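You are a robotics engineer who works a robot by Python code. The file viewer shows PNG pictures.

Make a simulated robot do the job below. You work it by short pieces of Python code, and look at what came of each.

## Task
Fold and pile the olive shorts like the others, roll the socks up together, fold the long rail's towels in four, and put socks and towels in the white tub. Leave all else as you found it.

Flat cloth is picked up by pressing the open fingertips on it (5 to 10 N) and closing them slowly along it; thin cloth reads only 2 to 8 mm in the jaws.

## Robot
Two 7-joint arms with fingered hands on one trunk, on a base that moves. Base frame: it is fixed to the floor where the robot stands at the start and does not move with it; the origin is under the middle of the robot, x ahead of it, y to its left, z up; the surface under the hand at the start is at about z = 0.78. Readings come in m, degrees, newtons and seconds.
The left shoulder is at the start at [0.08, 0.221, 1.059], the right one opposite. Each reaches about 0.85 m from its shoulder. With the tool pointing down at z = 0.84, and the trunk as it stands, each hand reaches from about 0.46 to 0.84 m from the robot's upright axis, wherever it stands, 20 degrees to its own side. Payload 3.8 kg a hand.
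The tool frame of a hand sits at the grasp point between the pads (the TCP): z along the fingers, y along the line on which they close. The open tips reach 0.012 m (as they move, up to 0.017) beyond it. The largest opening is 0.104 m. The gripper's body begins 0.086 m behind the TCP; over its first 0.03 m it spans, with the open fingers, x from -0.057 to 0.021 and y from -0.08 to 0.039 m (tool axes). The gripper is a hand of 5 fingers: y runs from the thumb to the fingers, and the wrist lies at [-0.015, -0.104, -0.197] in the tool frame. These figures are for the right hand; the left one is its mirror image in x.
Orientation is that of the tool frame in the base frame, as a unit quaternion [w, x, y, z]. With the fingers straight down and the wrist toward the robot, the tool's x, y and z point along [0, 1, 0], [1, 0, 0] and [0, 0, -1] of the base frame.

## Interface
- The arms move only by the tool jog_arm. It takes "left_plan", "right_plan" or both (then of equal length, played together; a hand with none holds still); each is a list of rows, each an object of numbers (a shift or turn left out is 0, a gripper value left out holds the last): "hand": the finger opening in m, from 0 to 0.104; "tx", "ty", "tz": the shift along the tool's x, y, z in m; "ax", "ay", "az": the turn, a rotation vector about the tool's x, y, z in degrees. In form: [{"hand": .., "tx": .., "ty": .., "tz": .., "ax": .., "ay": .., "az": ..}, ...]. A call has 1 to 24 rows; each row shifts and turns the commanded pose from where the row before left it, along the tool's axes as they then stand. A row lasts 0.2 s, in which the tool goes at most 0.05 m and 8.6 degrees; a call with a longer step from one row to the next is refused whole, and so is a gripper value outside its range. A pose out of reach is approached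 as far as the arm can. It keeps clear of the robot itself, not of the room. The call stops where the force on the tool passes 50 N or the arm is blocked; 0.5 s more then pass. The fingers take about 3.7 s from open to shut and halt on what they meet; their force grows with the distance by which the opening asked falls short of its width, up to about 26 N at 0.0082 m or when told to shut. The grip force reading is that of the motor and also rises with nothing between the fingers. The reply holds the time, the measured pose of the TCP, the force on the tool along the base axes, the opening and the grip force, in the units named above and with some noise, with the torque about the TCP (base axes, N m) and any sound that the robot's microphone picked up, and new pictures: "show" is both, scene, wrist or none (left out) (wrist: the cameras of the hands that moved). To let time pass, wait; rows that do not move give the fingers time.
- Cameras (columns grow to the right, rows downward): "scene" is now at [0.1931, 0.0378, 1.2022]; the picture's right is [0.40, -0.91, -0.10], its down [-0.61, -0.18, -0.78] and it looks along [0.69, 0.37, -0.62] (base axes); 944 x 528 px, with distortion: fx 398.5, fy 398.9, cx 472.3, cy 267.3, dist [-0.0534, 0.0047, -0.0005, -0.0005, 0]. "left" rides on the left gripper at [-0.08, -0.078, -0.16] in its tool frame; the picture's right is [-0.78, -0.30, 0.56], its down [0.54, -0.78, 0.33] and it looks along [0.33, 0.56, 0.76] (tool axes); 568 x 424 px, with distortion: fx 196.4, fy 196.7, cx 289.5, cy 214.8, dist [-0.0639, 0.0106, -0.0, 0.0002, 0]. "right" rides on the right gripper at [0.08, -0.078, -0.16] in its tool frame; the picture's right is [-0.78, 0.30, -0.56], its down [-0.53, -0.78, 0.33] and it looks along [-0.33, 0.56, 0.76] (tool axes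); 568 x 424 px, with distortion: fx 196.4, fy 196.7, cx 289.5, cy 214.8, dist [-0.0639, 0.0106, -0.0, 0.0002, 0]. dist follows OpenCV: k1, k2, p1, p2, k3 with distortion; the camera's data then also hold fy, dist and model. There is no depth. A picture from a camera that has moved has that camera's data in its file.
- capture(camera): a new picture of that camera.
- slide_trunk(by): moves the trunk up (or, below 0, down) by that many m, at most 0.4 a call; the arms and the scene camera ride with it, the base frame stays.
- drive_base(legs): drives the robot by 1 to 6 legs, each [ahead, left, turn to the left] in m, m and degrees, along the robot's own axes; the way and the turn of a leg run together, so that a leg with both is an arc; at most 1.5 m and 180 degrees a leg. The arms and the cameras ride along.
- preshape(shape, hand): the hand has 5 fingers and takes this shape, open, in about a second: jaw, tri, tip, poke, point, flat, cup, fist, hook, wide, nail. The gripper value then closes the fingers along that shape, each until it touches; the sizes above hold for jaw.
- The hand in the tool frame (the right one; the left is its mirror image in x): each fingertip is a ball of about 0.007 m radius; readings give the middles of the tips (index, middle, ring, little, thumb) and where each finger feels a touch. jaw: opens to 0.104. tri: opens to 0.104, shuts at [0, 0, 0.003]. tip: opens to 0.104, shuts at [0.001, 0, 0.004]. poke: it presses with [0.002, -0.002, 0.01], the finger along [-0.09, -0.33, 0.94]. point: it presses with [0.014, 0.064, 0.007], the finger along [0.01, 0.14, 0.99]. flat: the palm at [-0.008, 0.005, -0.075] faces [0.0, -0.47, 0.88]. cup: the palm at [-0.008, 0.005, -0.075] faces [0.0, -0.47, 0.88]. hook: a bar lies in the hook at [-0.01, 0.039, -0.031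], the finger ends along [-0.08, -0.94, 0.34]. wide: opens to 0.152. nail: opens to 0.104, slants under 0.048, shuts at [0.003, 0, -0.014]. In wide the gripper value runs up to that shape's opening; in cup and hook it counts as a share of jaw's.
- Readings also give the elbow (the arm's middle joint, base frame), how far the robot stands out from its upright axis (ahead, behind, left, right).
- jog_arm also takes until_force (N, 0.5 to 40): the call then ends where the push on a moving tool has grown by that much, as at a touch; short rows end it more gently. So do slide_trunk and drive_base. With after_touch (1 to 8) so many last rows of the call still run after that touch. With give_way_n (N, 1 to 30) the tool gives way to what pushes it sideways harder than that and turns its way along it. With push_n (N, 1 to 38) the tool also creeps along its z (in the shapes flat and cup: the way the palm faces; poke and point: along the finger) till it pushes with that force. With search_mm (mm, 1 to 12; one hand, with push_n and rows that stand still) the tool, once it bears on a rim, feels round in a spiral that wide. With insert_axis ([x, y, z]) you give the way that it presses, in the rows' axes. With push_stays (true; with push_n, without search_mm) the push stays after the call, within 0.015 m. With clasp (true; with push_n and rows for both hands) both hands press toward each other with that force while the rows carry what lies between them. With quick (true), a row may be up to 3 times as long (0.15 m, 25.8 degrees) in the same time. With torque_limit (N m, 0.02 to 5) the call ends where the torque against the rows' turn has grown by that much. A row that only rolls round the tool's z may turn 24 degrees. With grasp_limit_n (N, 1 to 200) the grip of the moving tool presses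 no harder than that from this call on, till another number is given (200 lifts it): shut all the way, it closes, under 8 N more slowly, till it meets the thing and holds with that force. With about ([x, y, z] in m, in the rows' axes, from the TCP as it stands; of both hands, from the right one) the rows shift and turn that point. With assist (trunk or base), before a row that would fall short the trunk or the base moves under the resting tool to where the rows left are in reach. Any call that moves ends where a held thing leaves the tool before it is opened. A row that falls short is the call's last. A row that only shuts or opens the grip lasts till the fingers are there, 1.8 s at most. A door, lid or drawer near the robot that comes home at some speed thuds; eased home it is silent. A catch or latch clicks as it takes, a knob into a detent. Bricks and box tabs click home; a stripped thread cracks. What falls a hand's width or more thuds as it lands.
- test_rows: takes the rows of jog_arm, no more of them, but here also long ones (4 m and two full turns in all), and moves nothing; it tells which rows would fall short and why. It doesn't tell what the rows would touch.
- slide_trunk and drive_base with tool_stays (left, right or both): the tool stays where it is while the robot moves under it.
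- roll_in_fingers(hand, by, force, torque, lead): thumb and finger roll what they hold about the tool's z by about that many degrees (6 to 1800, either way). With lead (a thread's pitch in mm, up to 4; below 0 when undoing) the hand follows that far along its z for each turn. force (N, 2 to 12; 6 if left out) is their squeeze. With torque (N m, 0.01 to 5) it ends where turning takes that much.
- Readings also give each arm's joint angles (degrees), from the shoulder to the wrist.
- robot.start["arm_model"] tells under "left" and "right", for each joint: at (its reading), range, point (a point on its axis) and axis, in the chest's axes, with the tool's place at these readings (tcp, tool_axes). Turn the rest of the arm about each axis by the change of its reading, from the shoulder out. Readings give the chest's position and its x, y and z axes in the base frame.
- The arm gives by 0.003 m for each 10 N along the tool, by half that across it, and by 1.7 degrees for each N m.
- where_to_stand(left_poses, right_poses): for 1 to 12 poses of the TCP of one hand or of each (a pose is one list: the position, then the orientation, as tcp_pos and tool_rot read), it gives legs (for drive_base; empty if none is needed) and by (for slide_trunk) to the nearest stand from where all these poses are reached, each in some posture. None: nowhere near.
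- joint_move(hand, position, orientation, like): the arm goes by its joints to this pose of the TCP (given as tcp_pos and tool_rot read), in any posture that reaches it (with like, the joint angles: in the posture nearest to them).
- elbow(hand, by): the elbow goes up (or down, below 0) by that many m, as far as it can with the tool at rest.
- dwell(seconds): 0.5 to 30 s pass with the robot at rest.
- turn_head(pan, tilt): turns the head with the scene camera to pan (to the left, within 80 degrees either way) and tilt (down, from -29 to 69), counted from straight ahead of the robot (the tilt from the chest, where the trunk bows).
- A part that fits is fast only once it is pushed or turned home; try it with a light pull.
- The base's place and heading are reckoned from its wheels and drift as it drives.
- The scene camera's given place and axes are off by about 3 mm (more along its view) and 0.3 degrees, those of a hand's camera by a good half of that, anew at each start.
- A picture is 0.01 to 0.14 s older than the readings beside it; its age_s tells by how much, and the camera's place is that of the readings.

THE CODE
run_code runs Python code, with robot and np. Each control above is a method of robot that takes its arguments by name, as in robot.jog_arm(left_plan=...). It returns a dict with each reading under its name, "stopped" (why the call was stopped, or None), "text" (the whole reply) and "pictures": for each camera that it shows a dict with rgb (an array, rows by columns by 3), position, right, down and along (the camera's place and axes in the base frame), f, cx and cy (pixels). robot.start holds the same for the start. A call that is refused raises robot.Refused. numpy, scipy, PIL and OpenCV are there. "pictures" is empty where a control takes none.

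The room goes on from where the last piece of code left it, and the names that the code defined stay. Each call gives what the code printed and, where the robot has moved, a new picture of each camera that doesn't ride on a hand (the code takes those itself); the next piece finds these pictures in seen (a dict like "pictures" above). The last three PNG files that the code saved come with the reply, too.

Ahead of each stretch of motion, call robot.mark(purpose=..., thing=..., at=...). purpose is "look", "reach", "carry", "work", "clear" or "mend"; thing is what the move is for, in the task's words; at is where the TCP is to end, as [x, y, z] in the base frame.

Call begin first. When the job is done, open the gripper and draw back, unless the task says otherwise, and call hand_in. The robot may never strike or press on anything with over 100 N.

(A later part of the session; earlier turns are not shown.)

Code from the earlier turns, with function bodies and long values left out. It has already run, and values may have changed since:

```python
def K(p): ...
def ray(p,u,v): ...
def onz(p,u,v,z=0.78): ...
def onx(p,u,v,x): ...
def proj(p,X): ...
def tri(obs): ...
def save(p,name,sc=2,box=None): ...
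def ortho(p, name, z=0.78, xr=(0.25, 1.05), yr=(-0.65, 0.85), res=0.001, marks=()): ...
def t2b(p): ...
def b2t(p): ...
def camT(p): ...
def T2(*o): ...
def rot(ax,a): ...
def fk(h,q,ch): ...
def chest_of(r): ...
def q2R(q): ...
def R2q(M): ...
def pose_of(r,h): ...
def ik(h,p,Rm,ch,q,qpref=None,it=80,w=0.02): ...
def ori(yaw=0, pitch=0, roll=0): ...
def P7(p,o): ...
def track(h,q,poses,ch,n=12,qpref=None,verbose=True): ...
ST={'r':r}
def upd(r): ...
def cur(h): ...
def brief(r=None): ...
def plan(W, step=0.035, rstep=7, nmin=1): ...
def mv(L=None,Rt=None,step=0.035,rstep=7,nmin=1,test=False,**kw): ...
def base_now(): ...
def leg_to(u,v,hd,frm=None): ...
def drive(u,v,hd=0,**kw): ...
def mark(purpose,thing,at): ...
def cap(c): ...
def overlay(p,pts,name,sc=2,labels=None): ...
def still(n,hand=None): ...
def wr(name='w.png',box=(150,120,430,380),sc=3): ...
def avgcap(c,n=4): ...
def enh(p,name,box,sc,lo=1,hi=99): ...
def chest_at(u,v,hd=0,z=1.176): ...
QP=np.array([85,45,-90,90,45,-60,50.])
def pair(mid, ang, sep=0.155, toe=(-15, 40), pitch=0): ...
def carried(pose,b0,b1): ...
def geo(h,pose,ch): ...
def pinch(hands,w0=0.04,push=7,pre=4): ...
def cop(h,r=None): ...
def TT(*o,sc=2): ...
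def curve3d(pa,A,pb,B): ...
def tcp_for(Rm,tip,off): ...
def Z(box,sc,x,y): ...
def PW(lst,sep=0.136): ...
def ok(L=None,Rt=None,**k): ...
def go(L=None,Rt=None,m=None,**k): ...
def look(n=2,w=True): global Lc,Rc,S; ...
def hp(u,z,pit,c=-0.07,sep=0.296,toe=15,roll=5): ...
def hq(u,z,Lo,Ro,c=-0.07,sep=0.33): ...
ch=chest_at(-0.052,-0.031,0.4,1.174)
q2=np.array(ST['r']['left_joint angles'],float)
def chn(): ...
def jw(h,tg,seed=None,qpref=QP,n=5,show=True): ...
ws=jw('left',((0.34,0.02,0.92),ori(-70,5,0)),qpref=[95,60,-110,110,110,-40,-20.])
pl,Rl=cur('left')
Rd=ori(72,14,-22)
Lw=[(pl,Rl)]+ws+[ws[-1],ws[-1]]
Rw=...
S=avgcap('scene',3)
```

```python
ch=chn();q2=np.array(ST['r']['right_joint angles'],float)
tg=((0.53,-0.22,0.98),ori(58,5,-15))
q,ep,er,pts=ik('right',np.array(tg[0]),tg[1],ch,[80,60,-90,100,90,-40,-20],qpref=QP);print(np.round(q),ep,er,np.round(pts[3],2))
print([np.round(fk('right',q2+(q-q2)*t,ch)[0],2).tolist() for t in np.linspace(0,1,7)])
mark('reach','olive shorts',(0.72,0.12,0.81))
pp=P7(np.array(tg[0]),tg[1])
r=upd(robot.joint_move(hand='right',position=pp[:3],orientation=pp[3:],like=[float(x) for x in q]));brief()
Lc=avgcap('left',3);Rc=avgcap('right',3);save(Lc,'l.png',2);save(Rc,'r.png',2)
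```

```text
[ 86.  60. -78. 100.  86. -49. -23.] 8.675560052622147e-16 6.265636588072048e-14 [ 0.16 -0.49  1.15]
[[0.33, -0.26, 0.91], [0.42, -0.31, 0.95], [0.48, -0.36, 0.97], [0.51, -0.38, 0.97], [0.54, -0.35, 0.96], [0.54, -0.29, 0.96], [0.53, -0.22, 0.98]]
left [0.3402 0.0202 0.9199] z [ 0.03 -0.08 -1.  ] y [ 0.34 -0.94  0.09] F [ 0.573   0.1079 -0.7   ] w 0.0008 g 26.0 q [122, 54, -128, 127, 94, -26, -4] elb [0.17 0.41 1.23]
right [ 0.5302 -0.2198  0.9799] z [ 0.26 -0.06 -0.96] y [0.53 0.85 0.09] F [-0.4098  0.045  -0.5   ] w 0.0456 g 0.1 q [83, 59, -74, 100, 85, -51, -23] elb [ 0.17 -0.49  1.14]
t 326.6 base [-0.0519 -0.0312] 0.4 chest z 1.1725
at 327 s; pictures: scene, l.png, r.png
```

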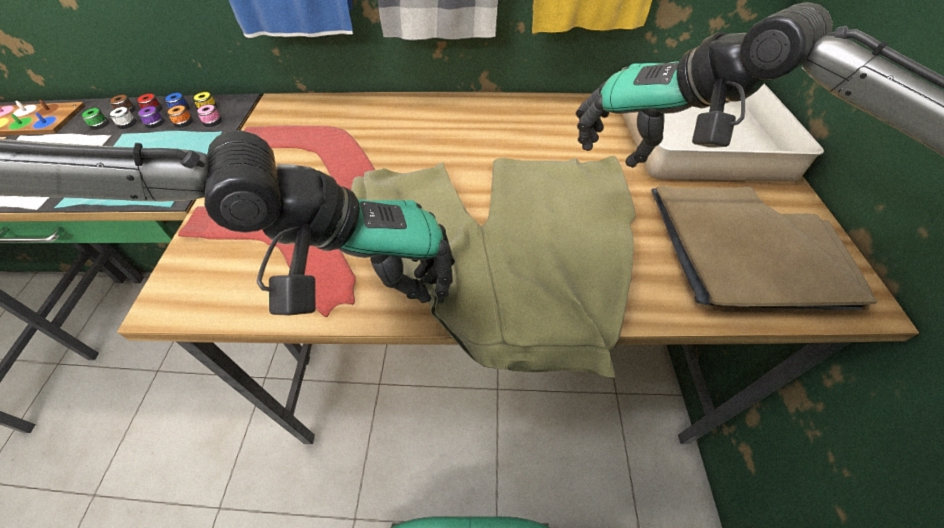

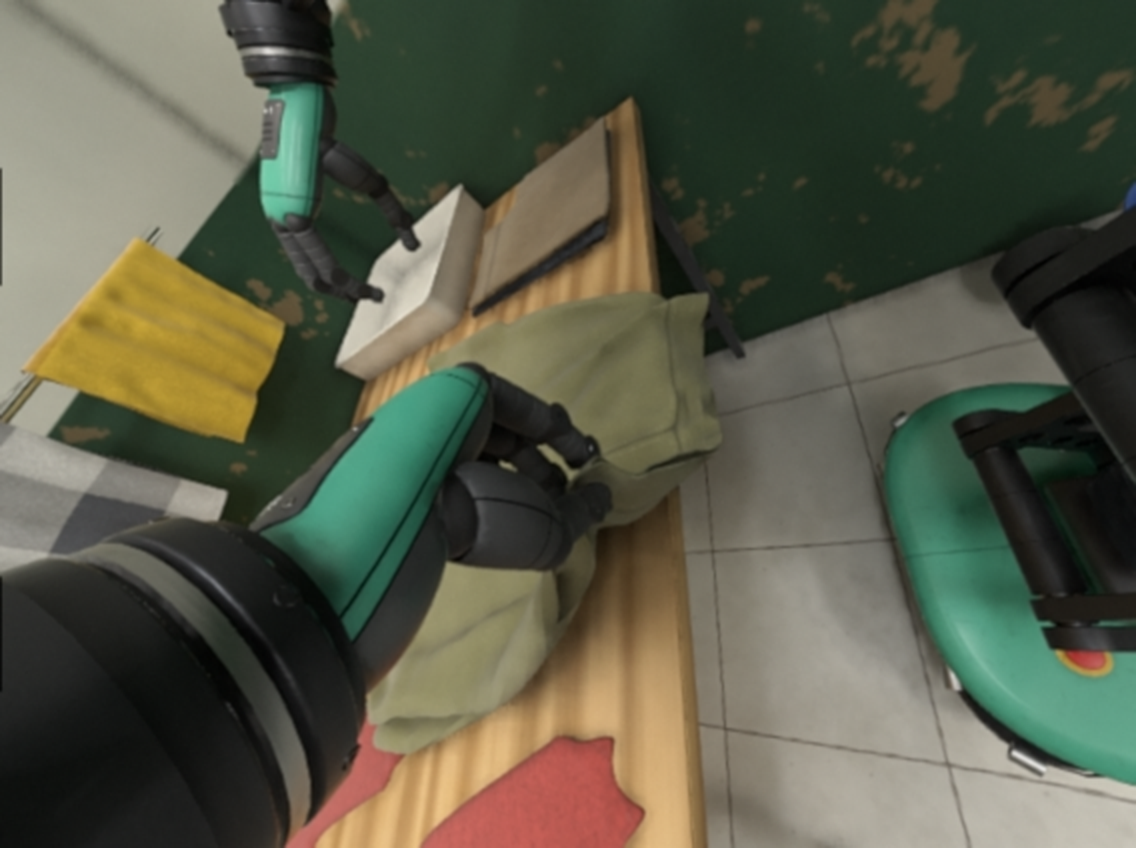

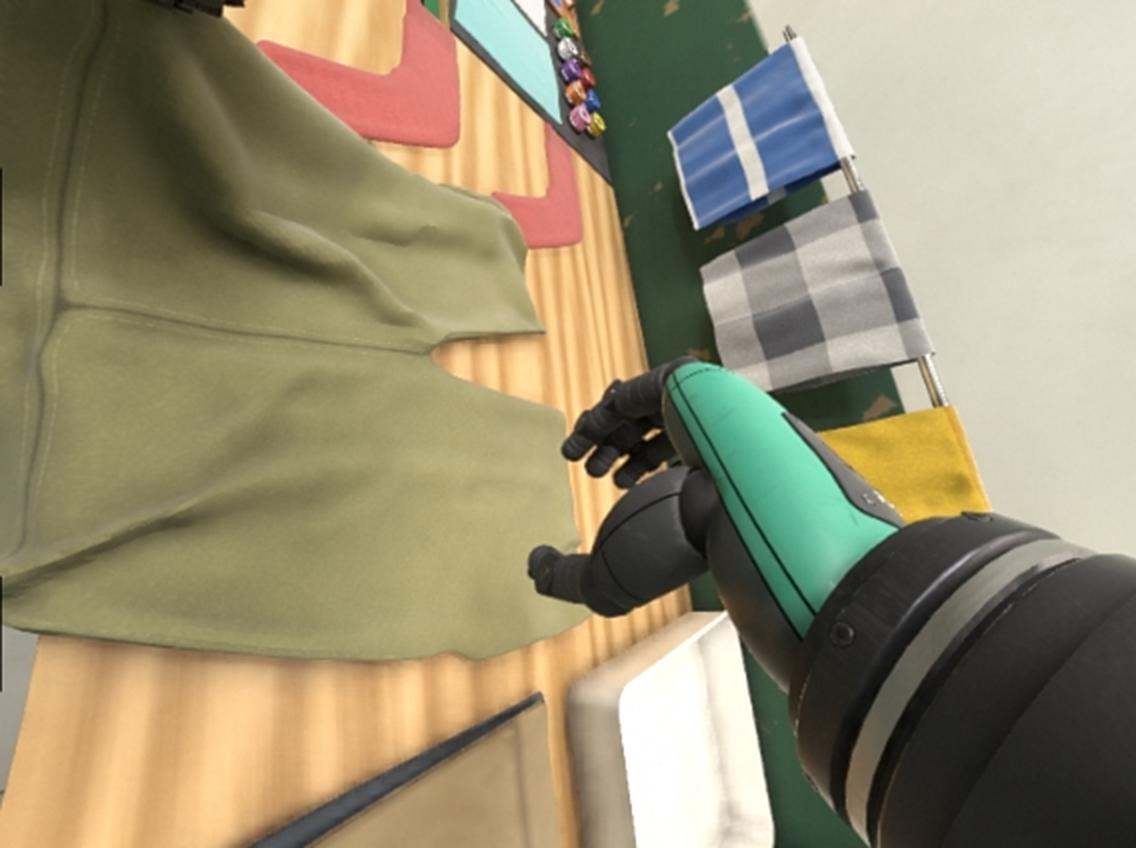

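```python
r=drive(0.035,-0.03,14,tool_stays='left');brief();print(r['stopped'])
r=go(None,[((0.64,0.0,0.95),ori(75,3,-15),0.05),((0.68,0.12,0.88),ori(88,0,-15),0.05)])
look(3)
```

```text
left [0.3397 0.0221 0.9196] z [ 0.03 -0.08 -1.  ] y [ 0.35 -0.93  0.08] F [ 0.4792  0.1426 -0.7   ] w 0.0008 g 25.8 q [121, 41, -125, 134, 84, -22, 9] elb [0.2  0.42 1.25]
right [ 0.6453 -0.0734  0.9795] z [ 0.27 -0.   -0.96] y [0.31 0.95 0.09] F [-0.1041 -0.2814 -0.4   ] w 0.0456 g 0.1 q [84, 59, -74, 100, 85, -51, -23] elb [ 0.36 -0.42  1.14]
t 329.5 base [ 0.0405 -0.0301] 14.1 chest z 1.1723
None
left [0.3393 0.0219 0.9198] z [ 0.03 -0.08 -1.  ] y [ 0.35 -0.93  0.09] F [ 0.4445  0.0488 -0.6   ] w 0.0008 g 26.6 q [121, 41, -125, 134, 84, -22, 9] elb [0.2  0.42 1.25]
right [0.6783 0.1199 0.8807] z [ 0.26 -0.01 -0.97] y [0.03 1.   0.  ] F [ 0.2223  0.0244 -0.9   ] w 0.0493 g 0.0 q [81, 17, -77, 57, 87, -51, -46] elb [ 0.42 -0.23  1.09]
t 331.6 base [ 0.0404 -0.0301] 14.1 chest z 1.1721
at 332 s; pictures: scene, s.png, l.png, r.png
```

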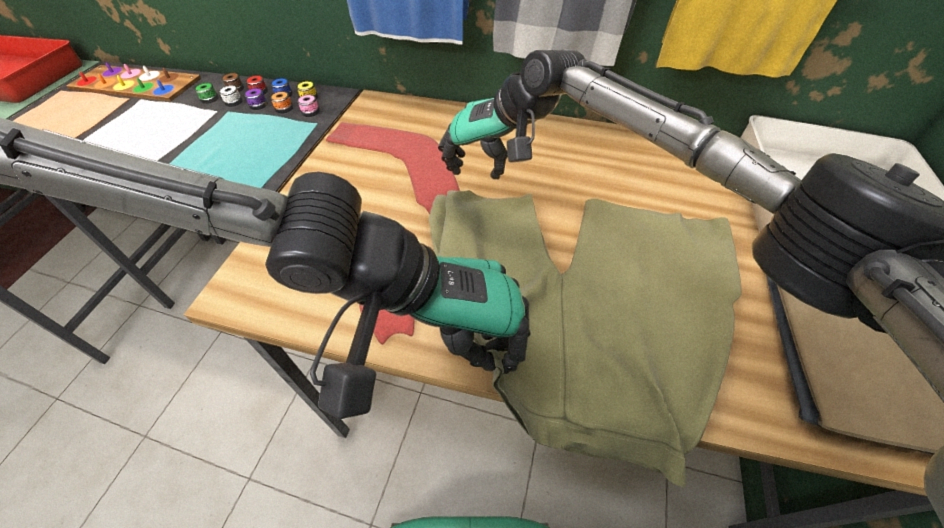

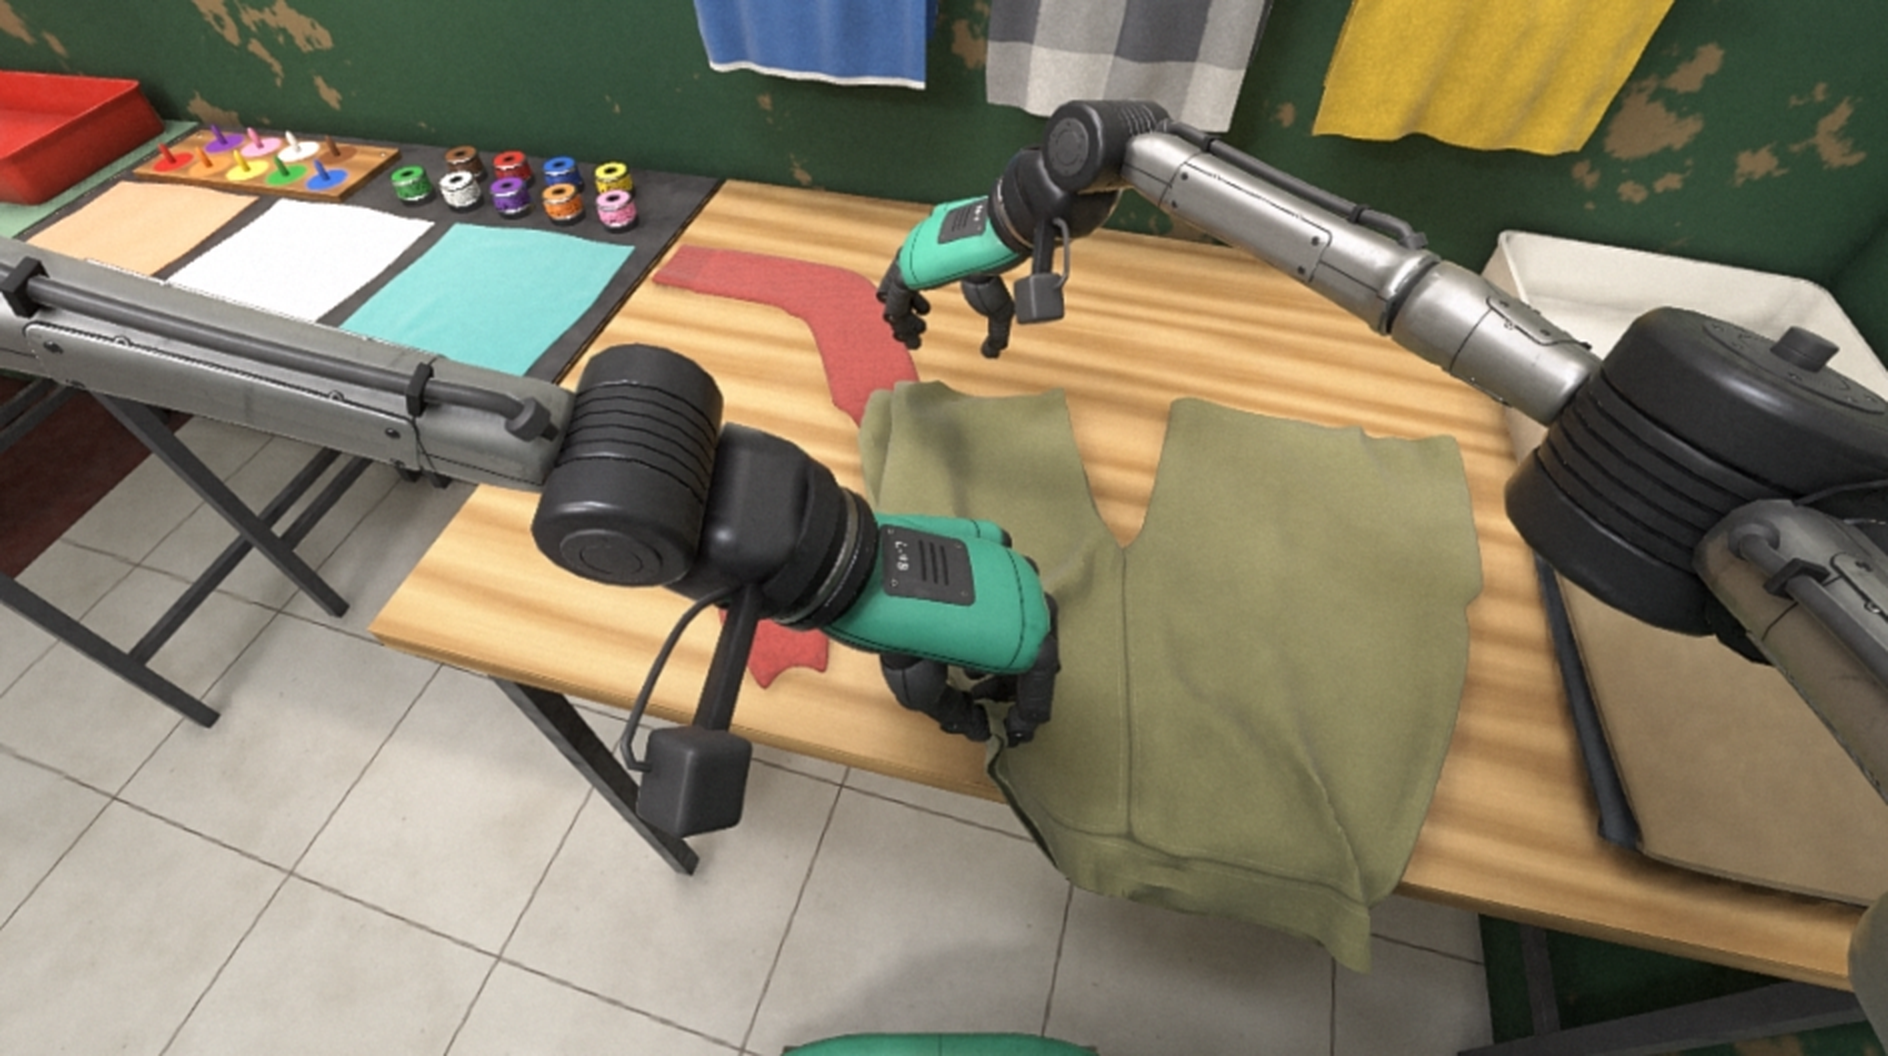

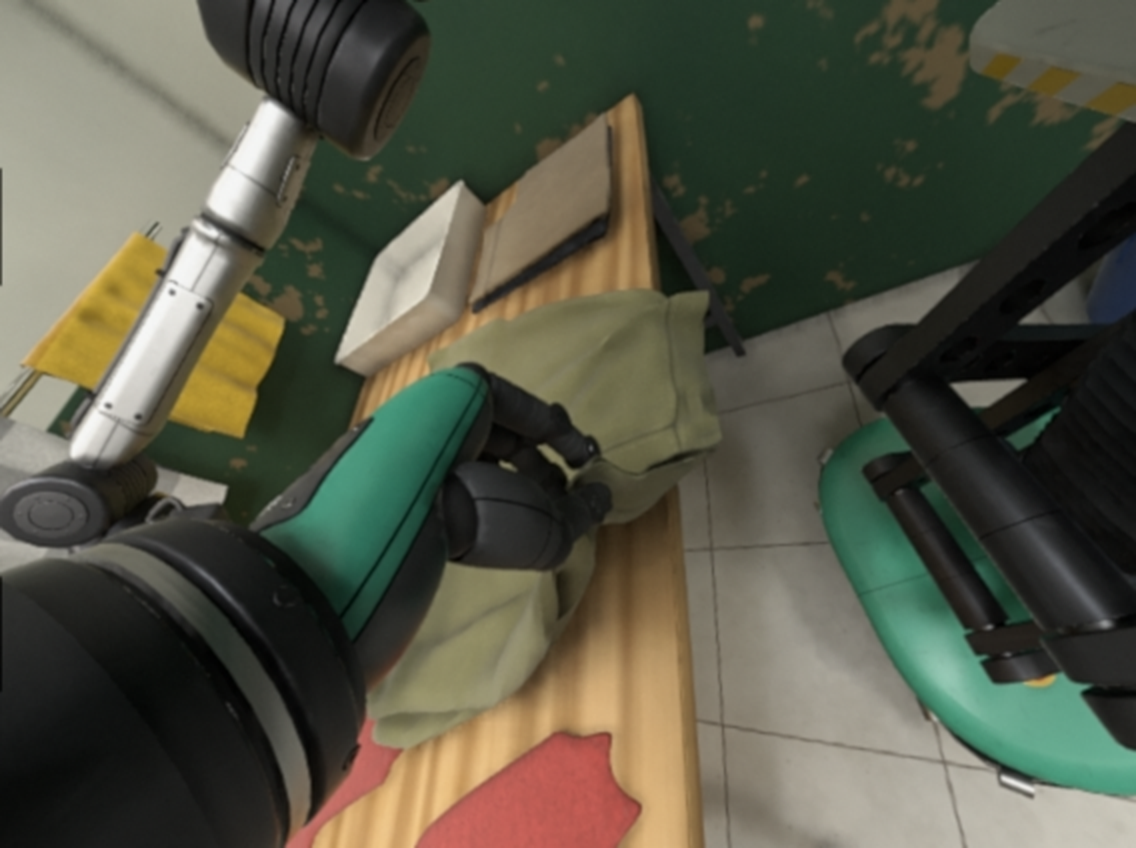

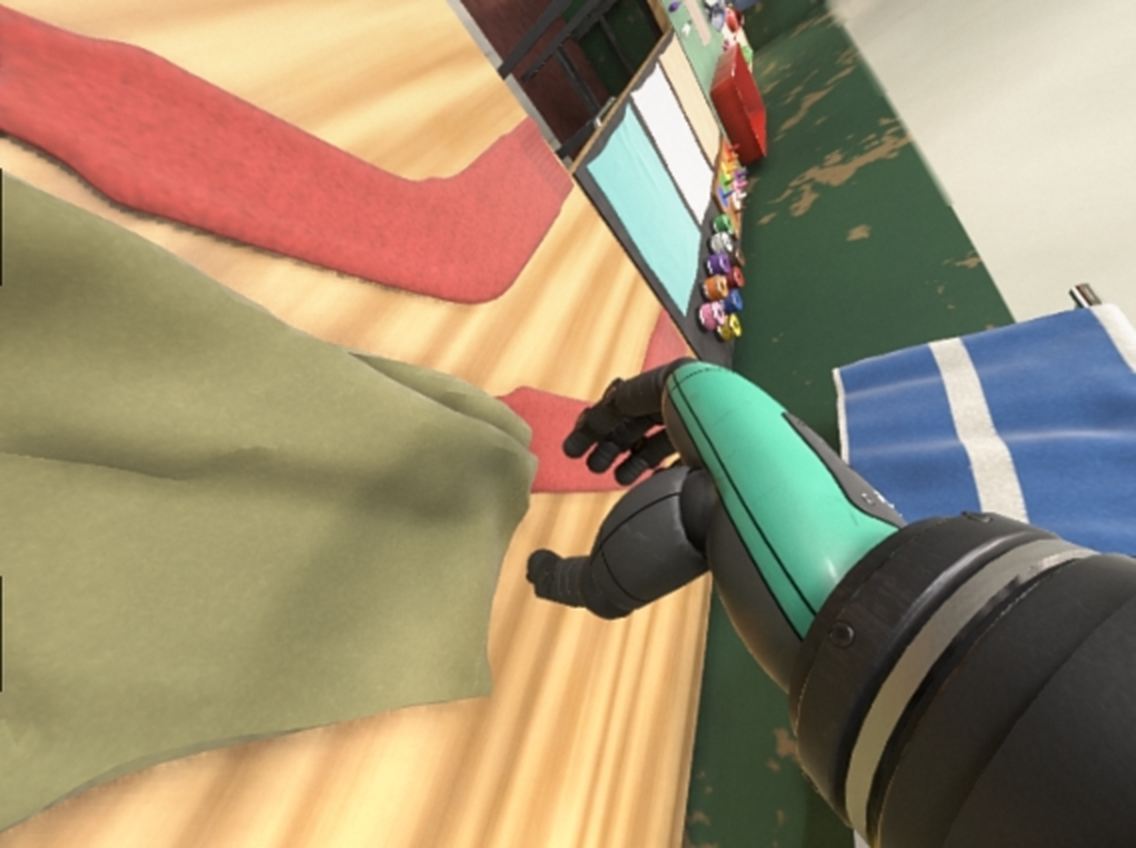

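```python
S=avgcap('scene',6);Rc=avgcap('right',6);Lc=avgcap('left',6)
enh(S,'s.png',(415,175,545,265),11,2,98);enh(Rc,'r.png',(160,165,300,290),9,2,98);enh(Lc,'l.png',(175,270,310,390),9,2,98)
TT((S,897,382),(Rc,536,458));TT((S,940,381),(Rc,528,510));TT((S,1064,390),(Rc,491,694));TT((S,880,500),(Rc,350,352))
```

```text
[0.7074 0.1809 0.7951] [[0.5, 0.8], [1.1, -0.5]]
   [0.7139 0.1408 0.7998] [[0.6, 0.6], [0.9, -0.7]]
   [0.7459 0.0286 0.7873] [[0.1, -0.1], [-0.0, -0.2]]
   [0.5667 0.1564 0.7945] [[-0.4, -0.3], [-0.7, 0.5]]
at 332 s; pictures: s.png, r.png, l.png
```

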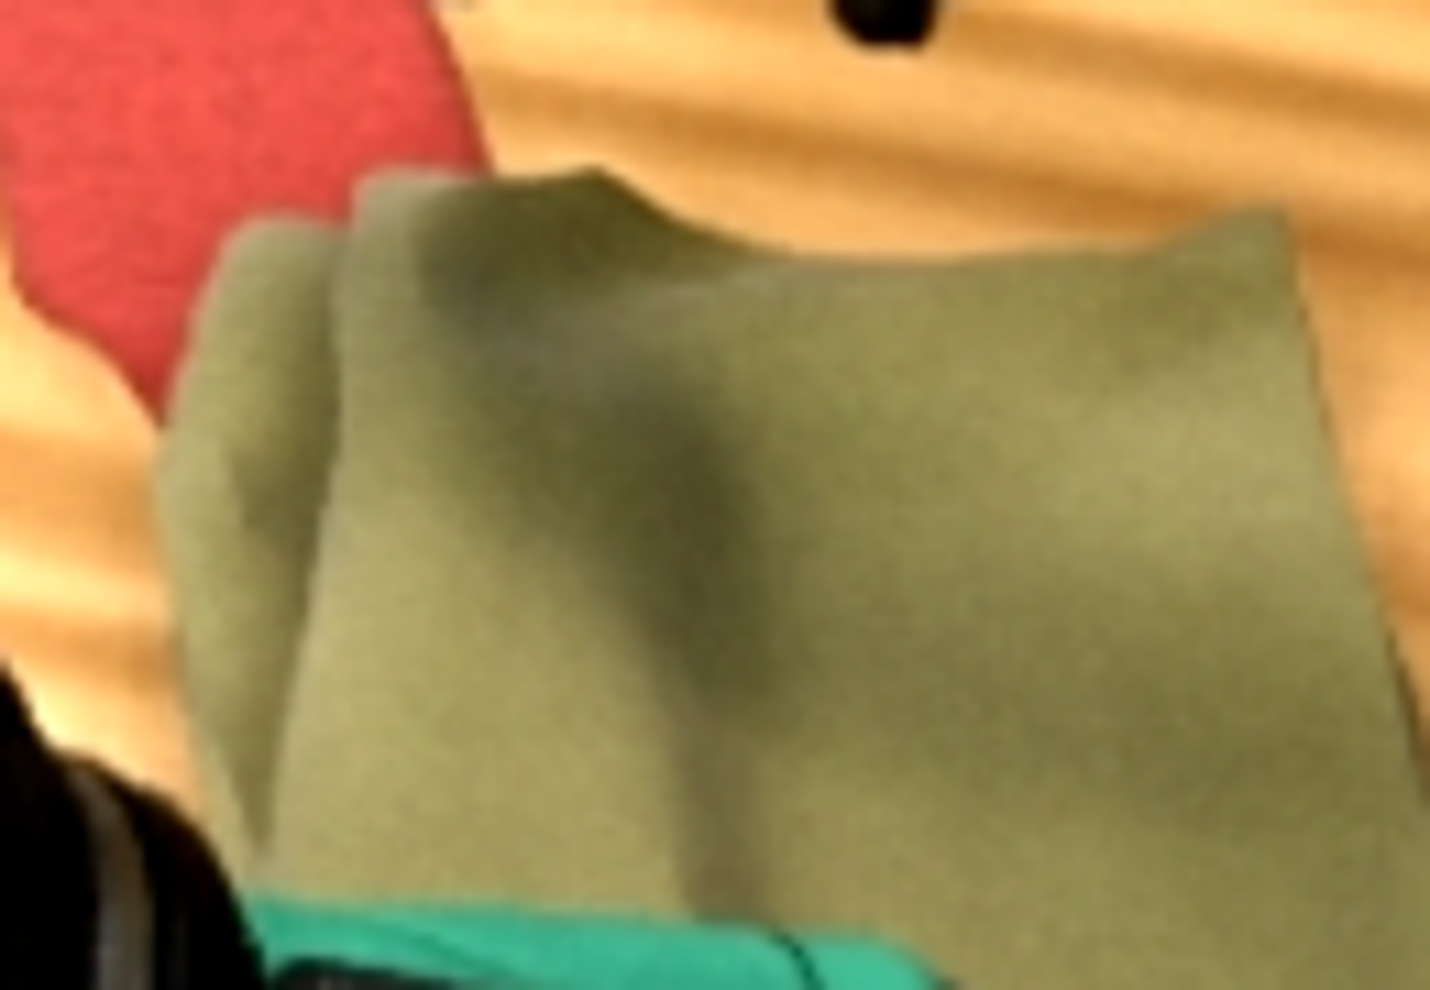

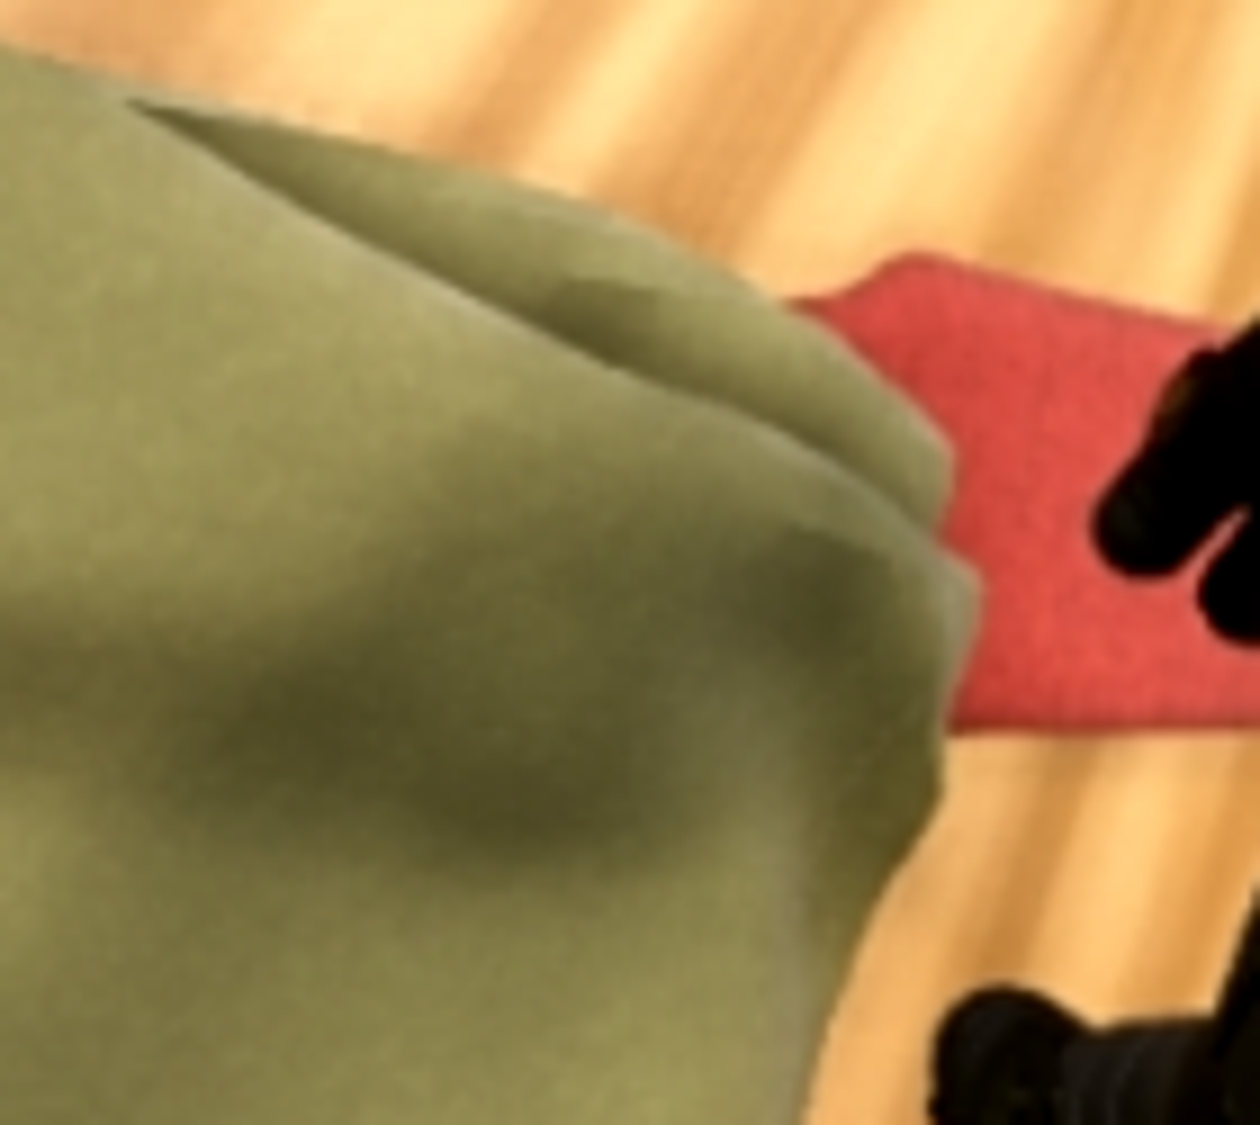

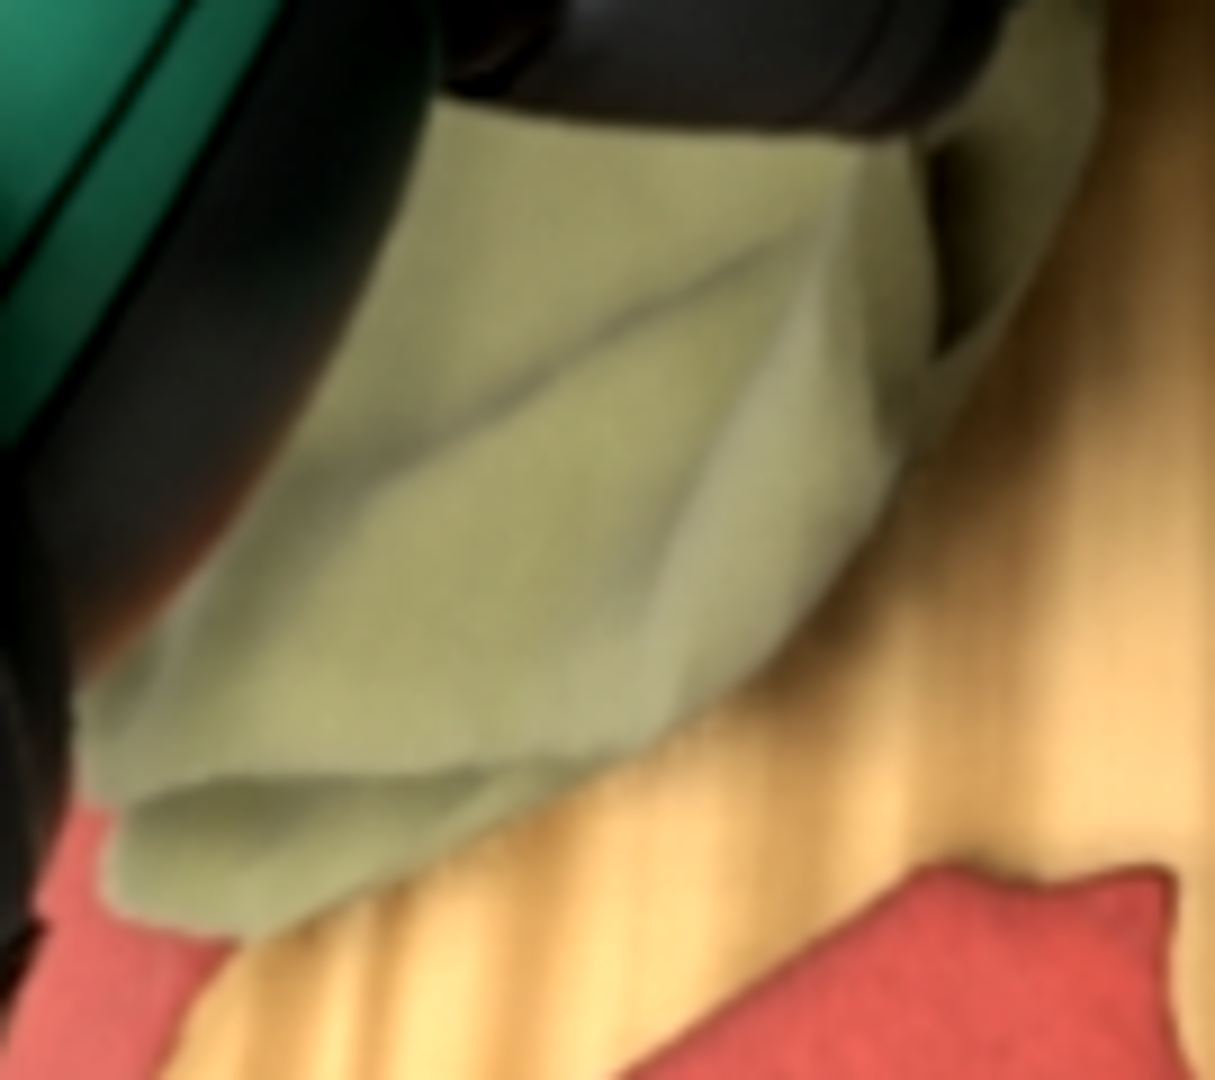

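```python
Rg=ori(96,0,-10)
r=go(None,[((0.662,0.153,0.835),Rg,0.045),((0.662,0.155,0.800),Rg,0.045)],step=0.022)
r=upd(robot.jog_arm(right_plan=[{'hand':x} for x in (0.035,0.025,0.015,0.006,0.0,0.0)]));brief()
r=go(None,[((0.675,0.12,0.88),ori(90,0,-12))],('work','olive shorts',(0.72,-0.23,0.82)),step=0.025)
look(2)
```

```text
left [0.3392 0.0221 0.9197] z [ 0.03 -0.08 -1.  ] y [ 0.35 -0.93  0.09] F [ 0.6321 -0.0206 -0.6   ] w 0.0008 g 25.7 q [121, 41, -125, 134, 84, -22, 9] elb [0.2  0.42 1.25]
right [0.6629 0.1552 0.7993] z [ 0.17  0.02 -0.98] y [-0.1   0.99 -0.  ] F [-0.2917 -0.212   0.2   ] w 0.0459 g 0.1 q [76, -2, -71, 24, 95, -54, -73] elb [ 0.39 -0.13  1.07]
t 333.3 base [ 0.0405 -0.0301] 14.1 chest z 1.1721
left [0.3393 0.0223 0.9197] z [ 0.03 -0.08 -1.  ] y [ 0.35 -0.93  0.08] F [ 0.5383  0.0141 -0.6   ] w 0.0008 g 26.2 q [121, 41, -125, 134, 84, -22, 9] elb [0.2  0.42 1.25]
right [0.6629 0.1554 0.7995] z [ 0.17  0.02 -0.98] y [-0.1   0.99 -0.  ] F [-0.6771 -0.3893  0.2   ] w 0.009 g 26.3 q [76, -2, -71, 24, 95, -54, -73] elb [ 0.39 -0.13  1.07]
t 335.4 base [ 0.0405 -0.0301] 14.1 chest z 1.1721
left [0.3393 0.0222 0.9196] z [ 0.03 -0.08 -1.  ] y [ 0.35 -0.93  0.08] F [ 0.3508  0.0835 -0.7   ] w 0.0008 g 26.0 q [121, 41, -125, 134, 84, -22, 9] elb [0.2  0.42 1.25]
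right [0.6748 0.1193 0.8804] z [ 0.21 -0.   -0.98] y [ 0.  1. -0.] F [-0.7259  0.0553 -0.4   ] w 0.0042 g 26.0 q [82, 16, -77, 53, 92, -53, -50] elb [ 0.42 -0.22  1.1 ]
t 336.7 base [ 0.0404 -0.0301] 14.1 chest z 1.1722
at 337 s; pictures: scene, s.png, l.png, r.png
```

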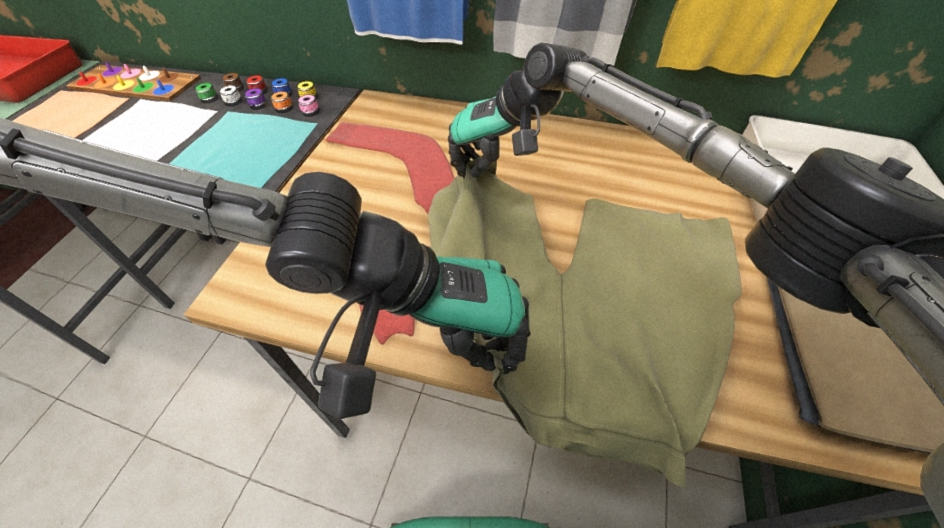

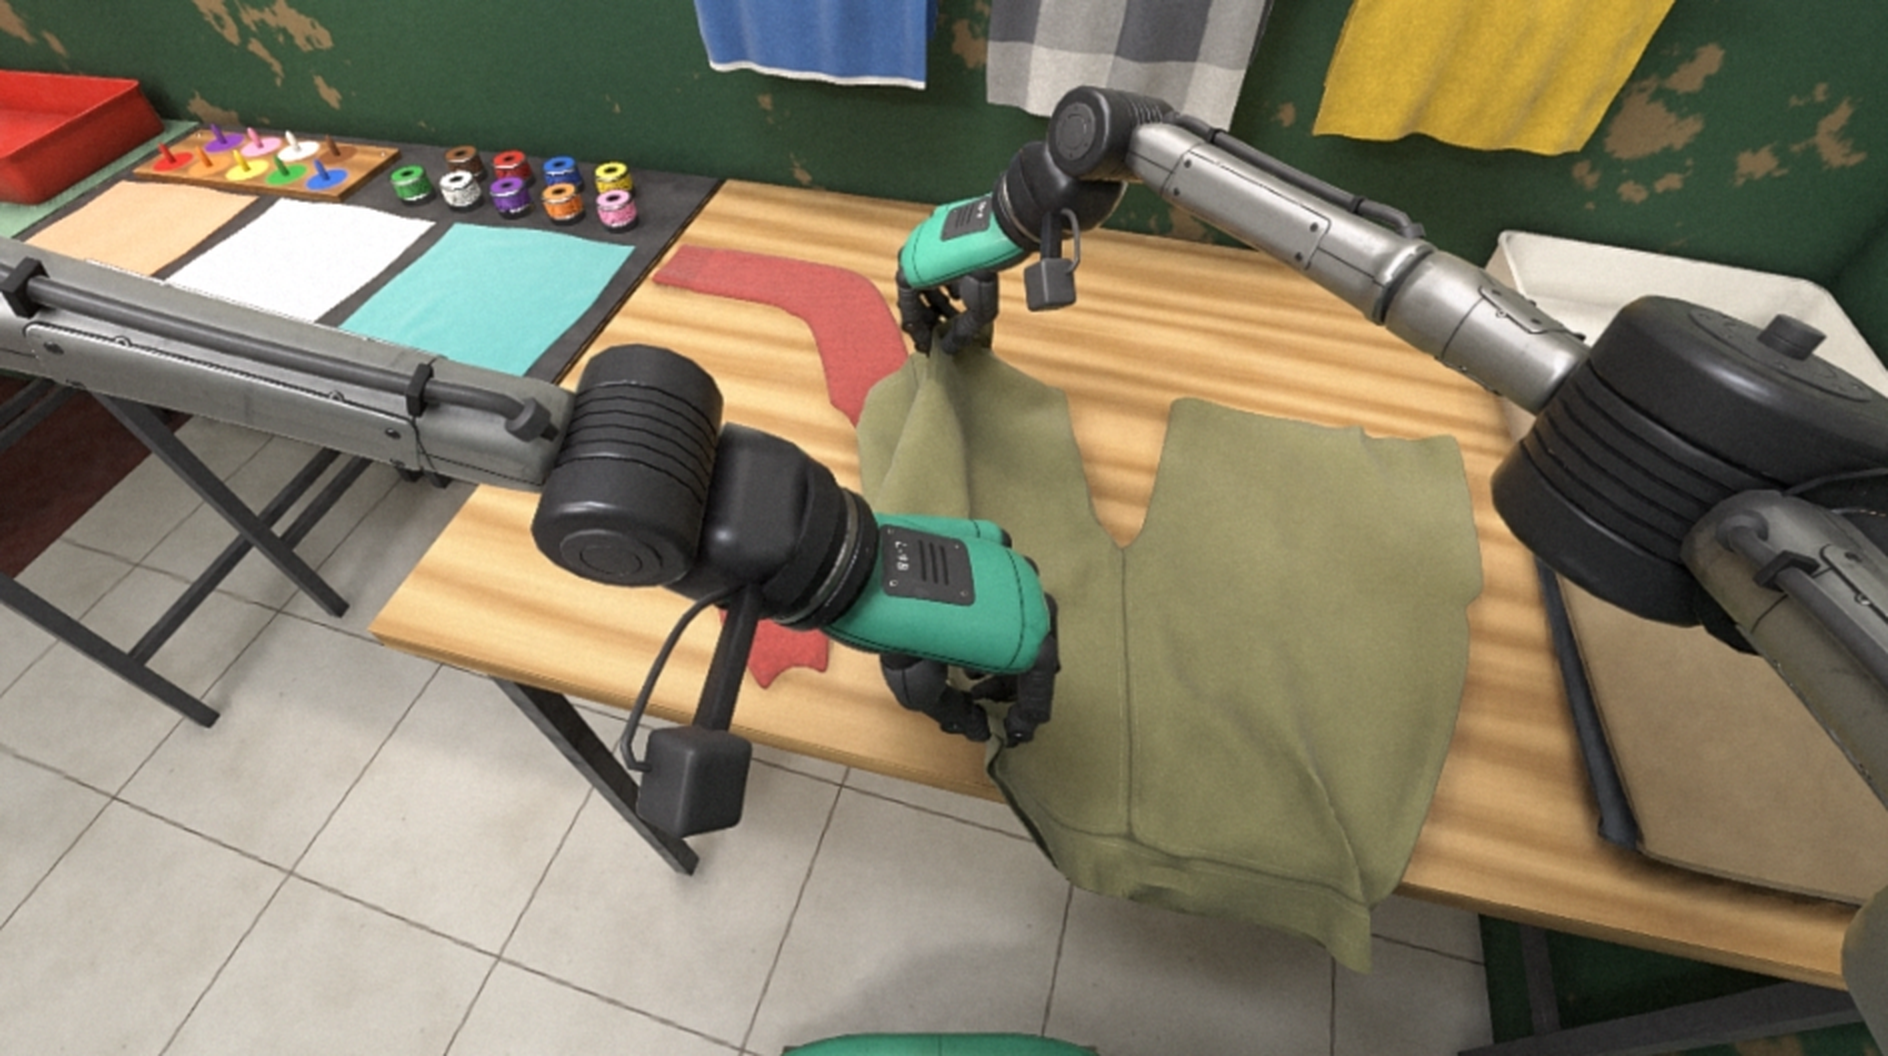

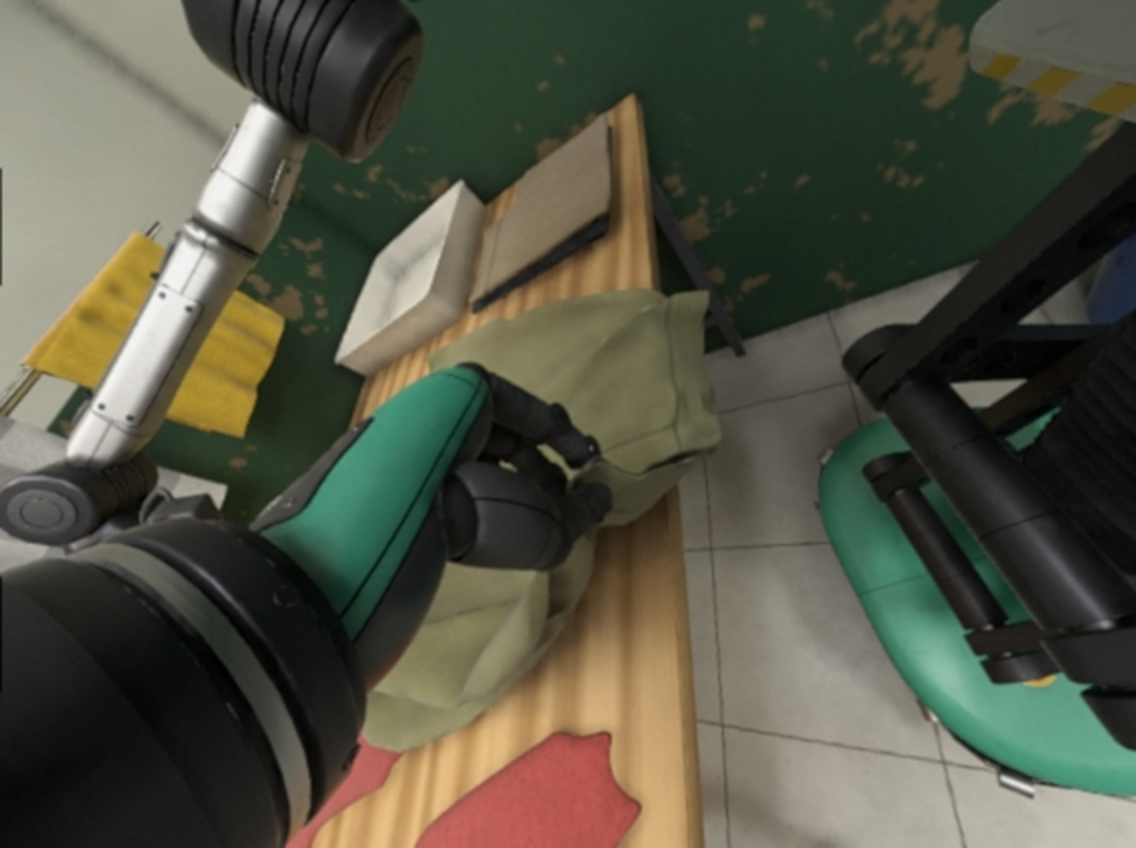

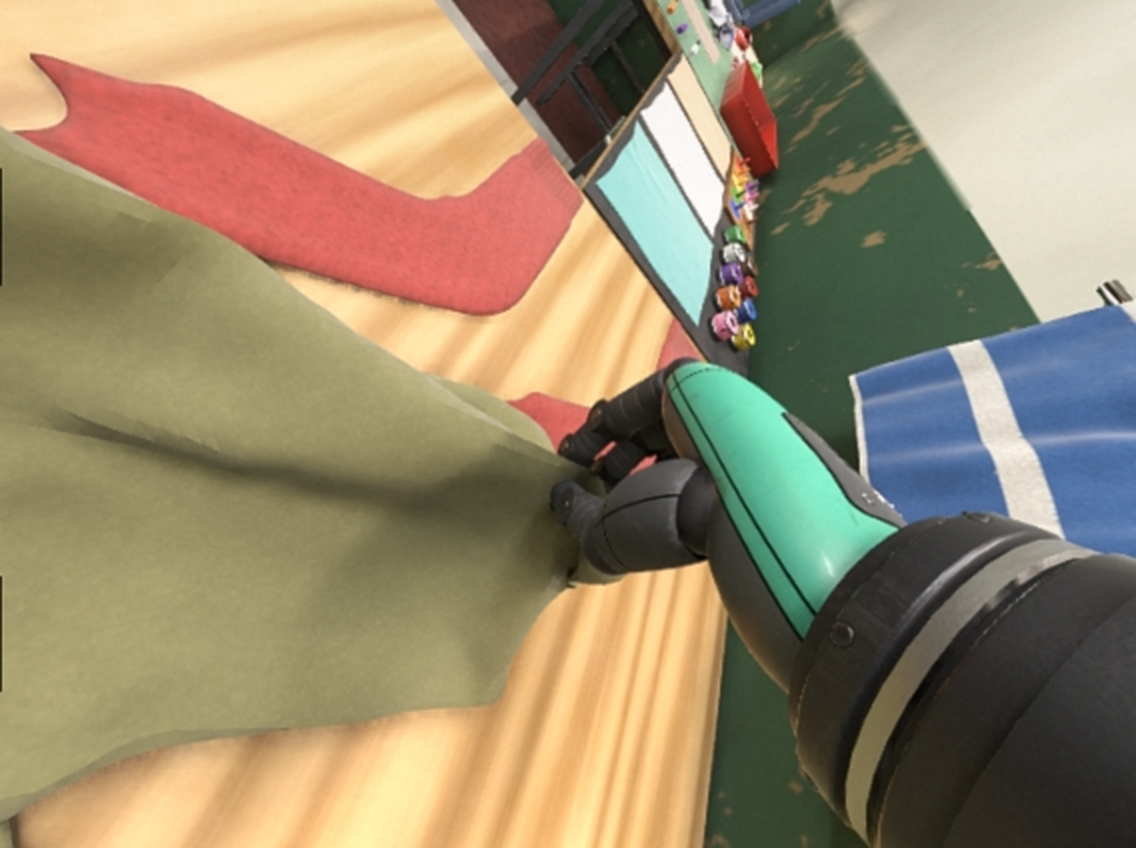

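```python
Lw=[((0.335,-0.02,0.945),ori(-75,3,0)),((0.33,-0.075,0.955),ori(-78,0,0)),((0.325,-0.16,0.915),ori(-80,-5,0)),((0.32,-0.228,0.83),ori(-80,-10,0))]
Rw=[((0.69,0.04,0.935),ori(86,5,-15)),((0.705,-0.05,0.955),ori(82,12,-15)),((0.712,-0.15,0.915),ori(80,20,-15)),((0.715,-0.222,0.825),ori(80,25,-15))]
print(ok(Lw,Rw));print(ok(Lw[:2],Rw[:2]))
w_=robot.where_to_stand(left_poses=[P7(np.array(p),o) for p,o in Lw[1:]],right_poses=[P7(np.array(p),o) for p,o in Rw[1:]+[((0.74,-0.12,0.80),ori(80,0,-10)),((0.74,-0.31,0.81),ori(70,15,-10))]]);print(w_['text'])
```

```text
every row is in reach
every row is in reach
legs: [[0.0, -0.075, 0.0]]
by: -0.1
at 337 s; pictures: scene
```

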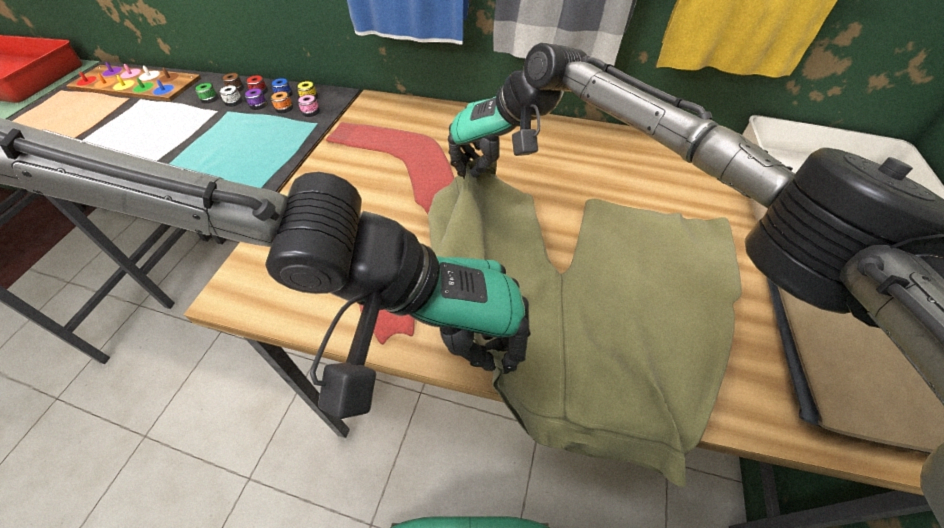

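```python
r=go(Lw,Rw,('work','olive shorts',Rw[-1][0]),step=0.028)
look(3)
```

```text
left [ 0.3209 -0.2289  0.8305] z [-0.03  0.17 -0.99] y [ 0.17 -0.97 -0.17] F [1.976  0.4419 0.    ] w 0.0008 g 26.2 q [92, -16, -108, 91, 77, -47, 18] elb [0.31 0.16 1.14]
right [ 0.7155 -0.222   0.8243] z [ 0.32  0.36 -0.87] y [0.15 0.89 0.42] F [-2.0287  0.857  -0.9   ] w 0.0 g 26.3 q [52, 53, -51, 54, 136, -56, -104] elb [ 0.33 -0.41  1.04]
t 340.9 base [ 0.0405 -0.0301] 14.1 chest z 1.1737
at 341 s; pictures: scene, s.png, l.png, r.png
```

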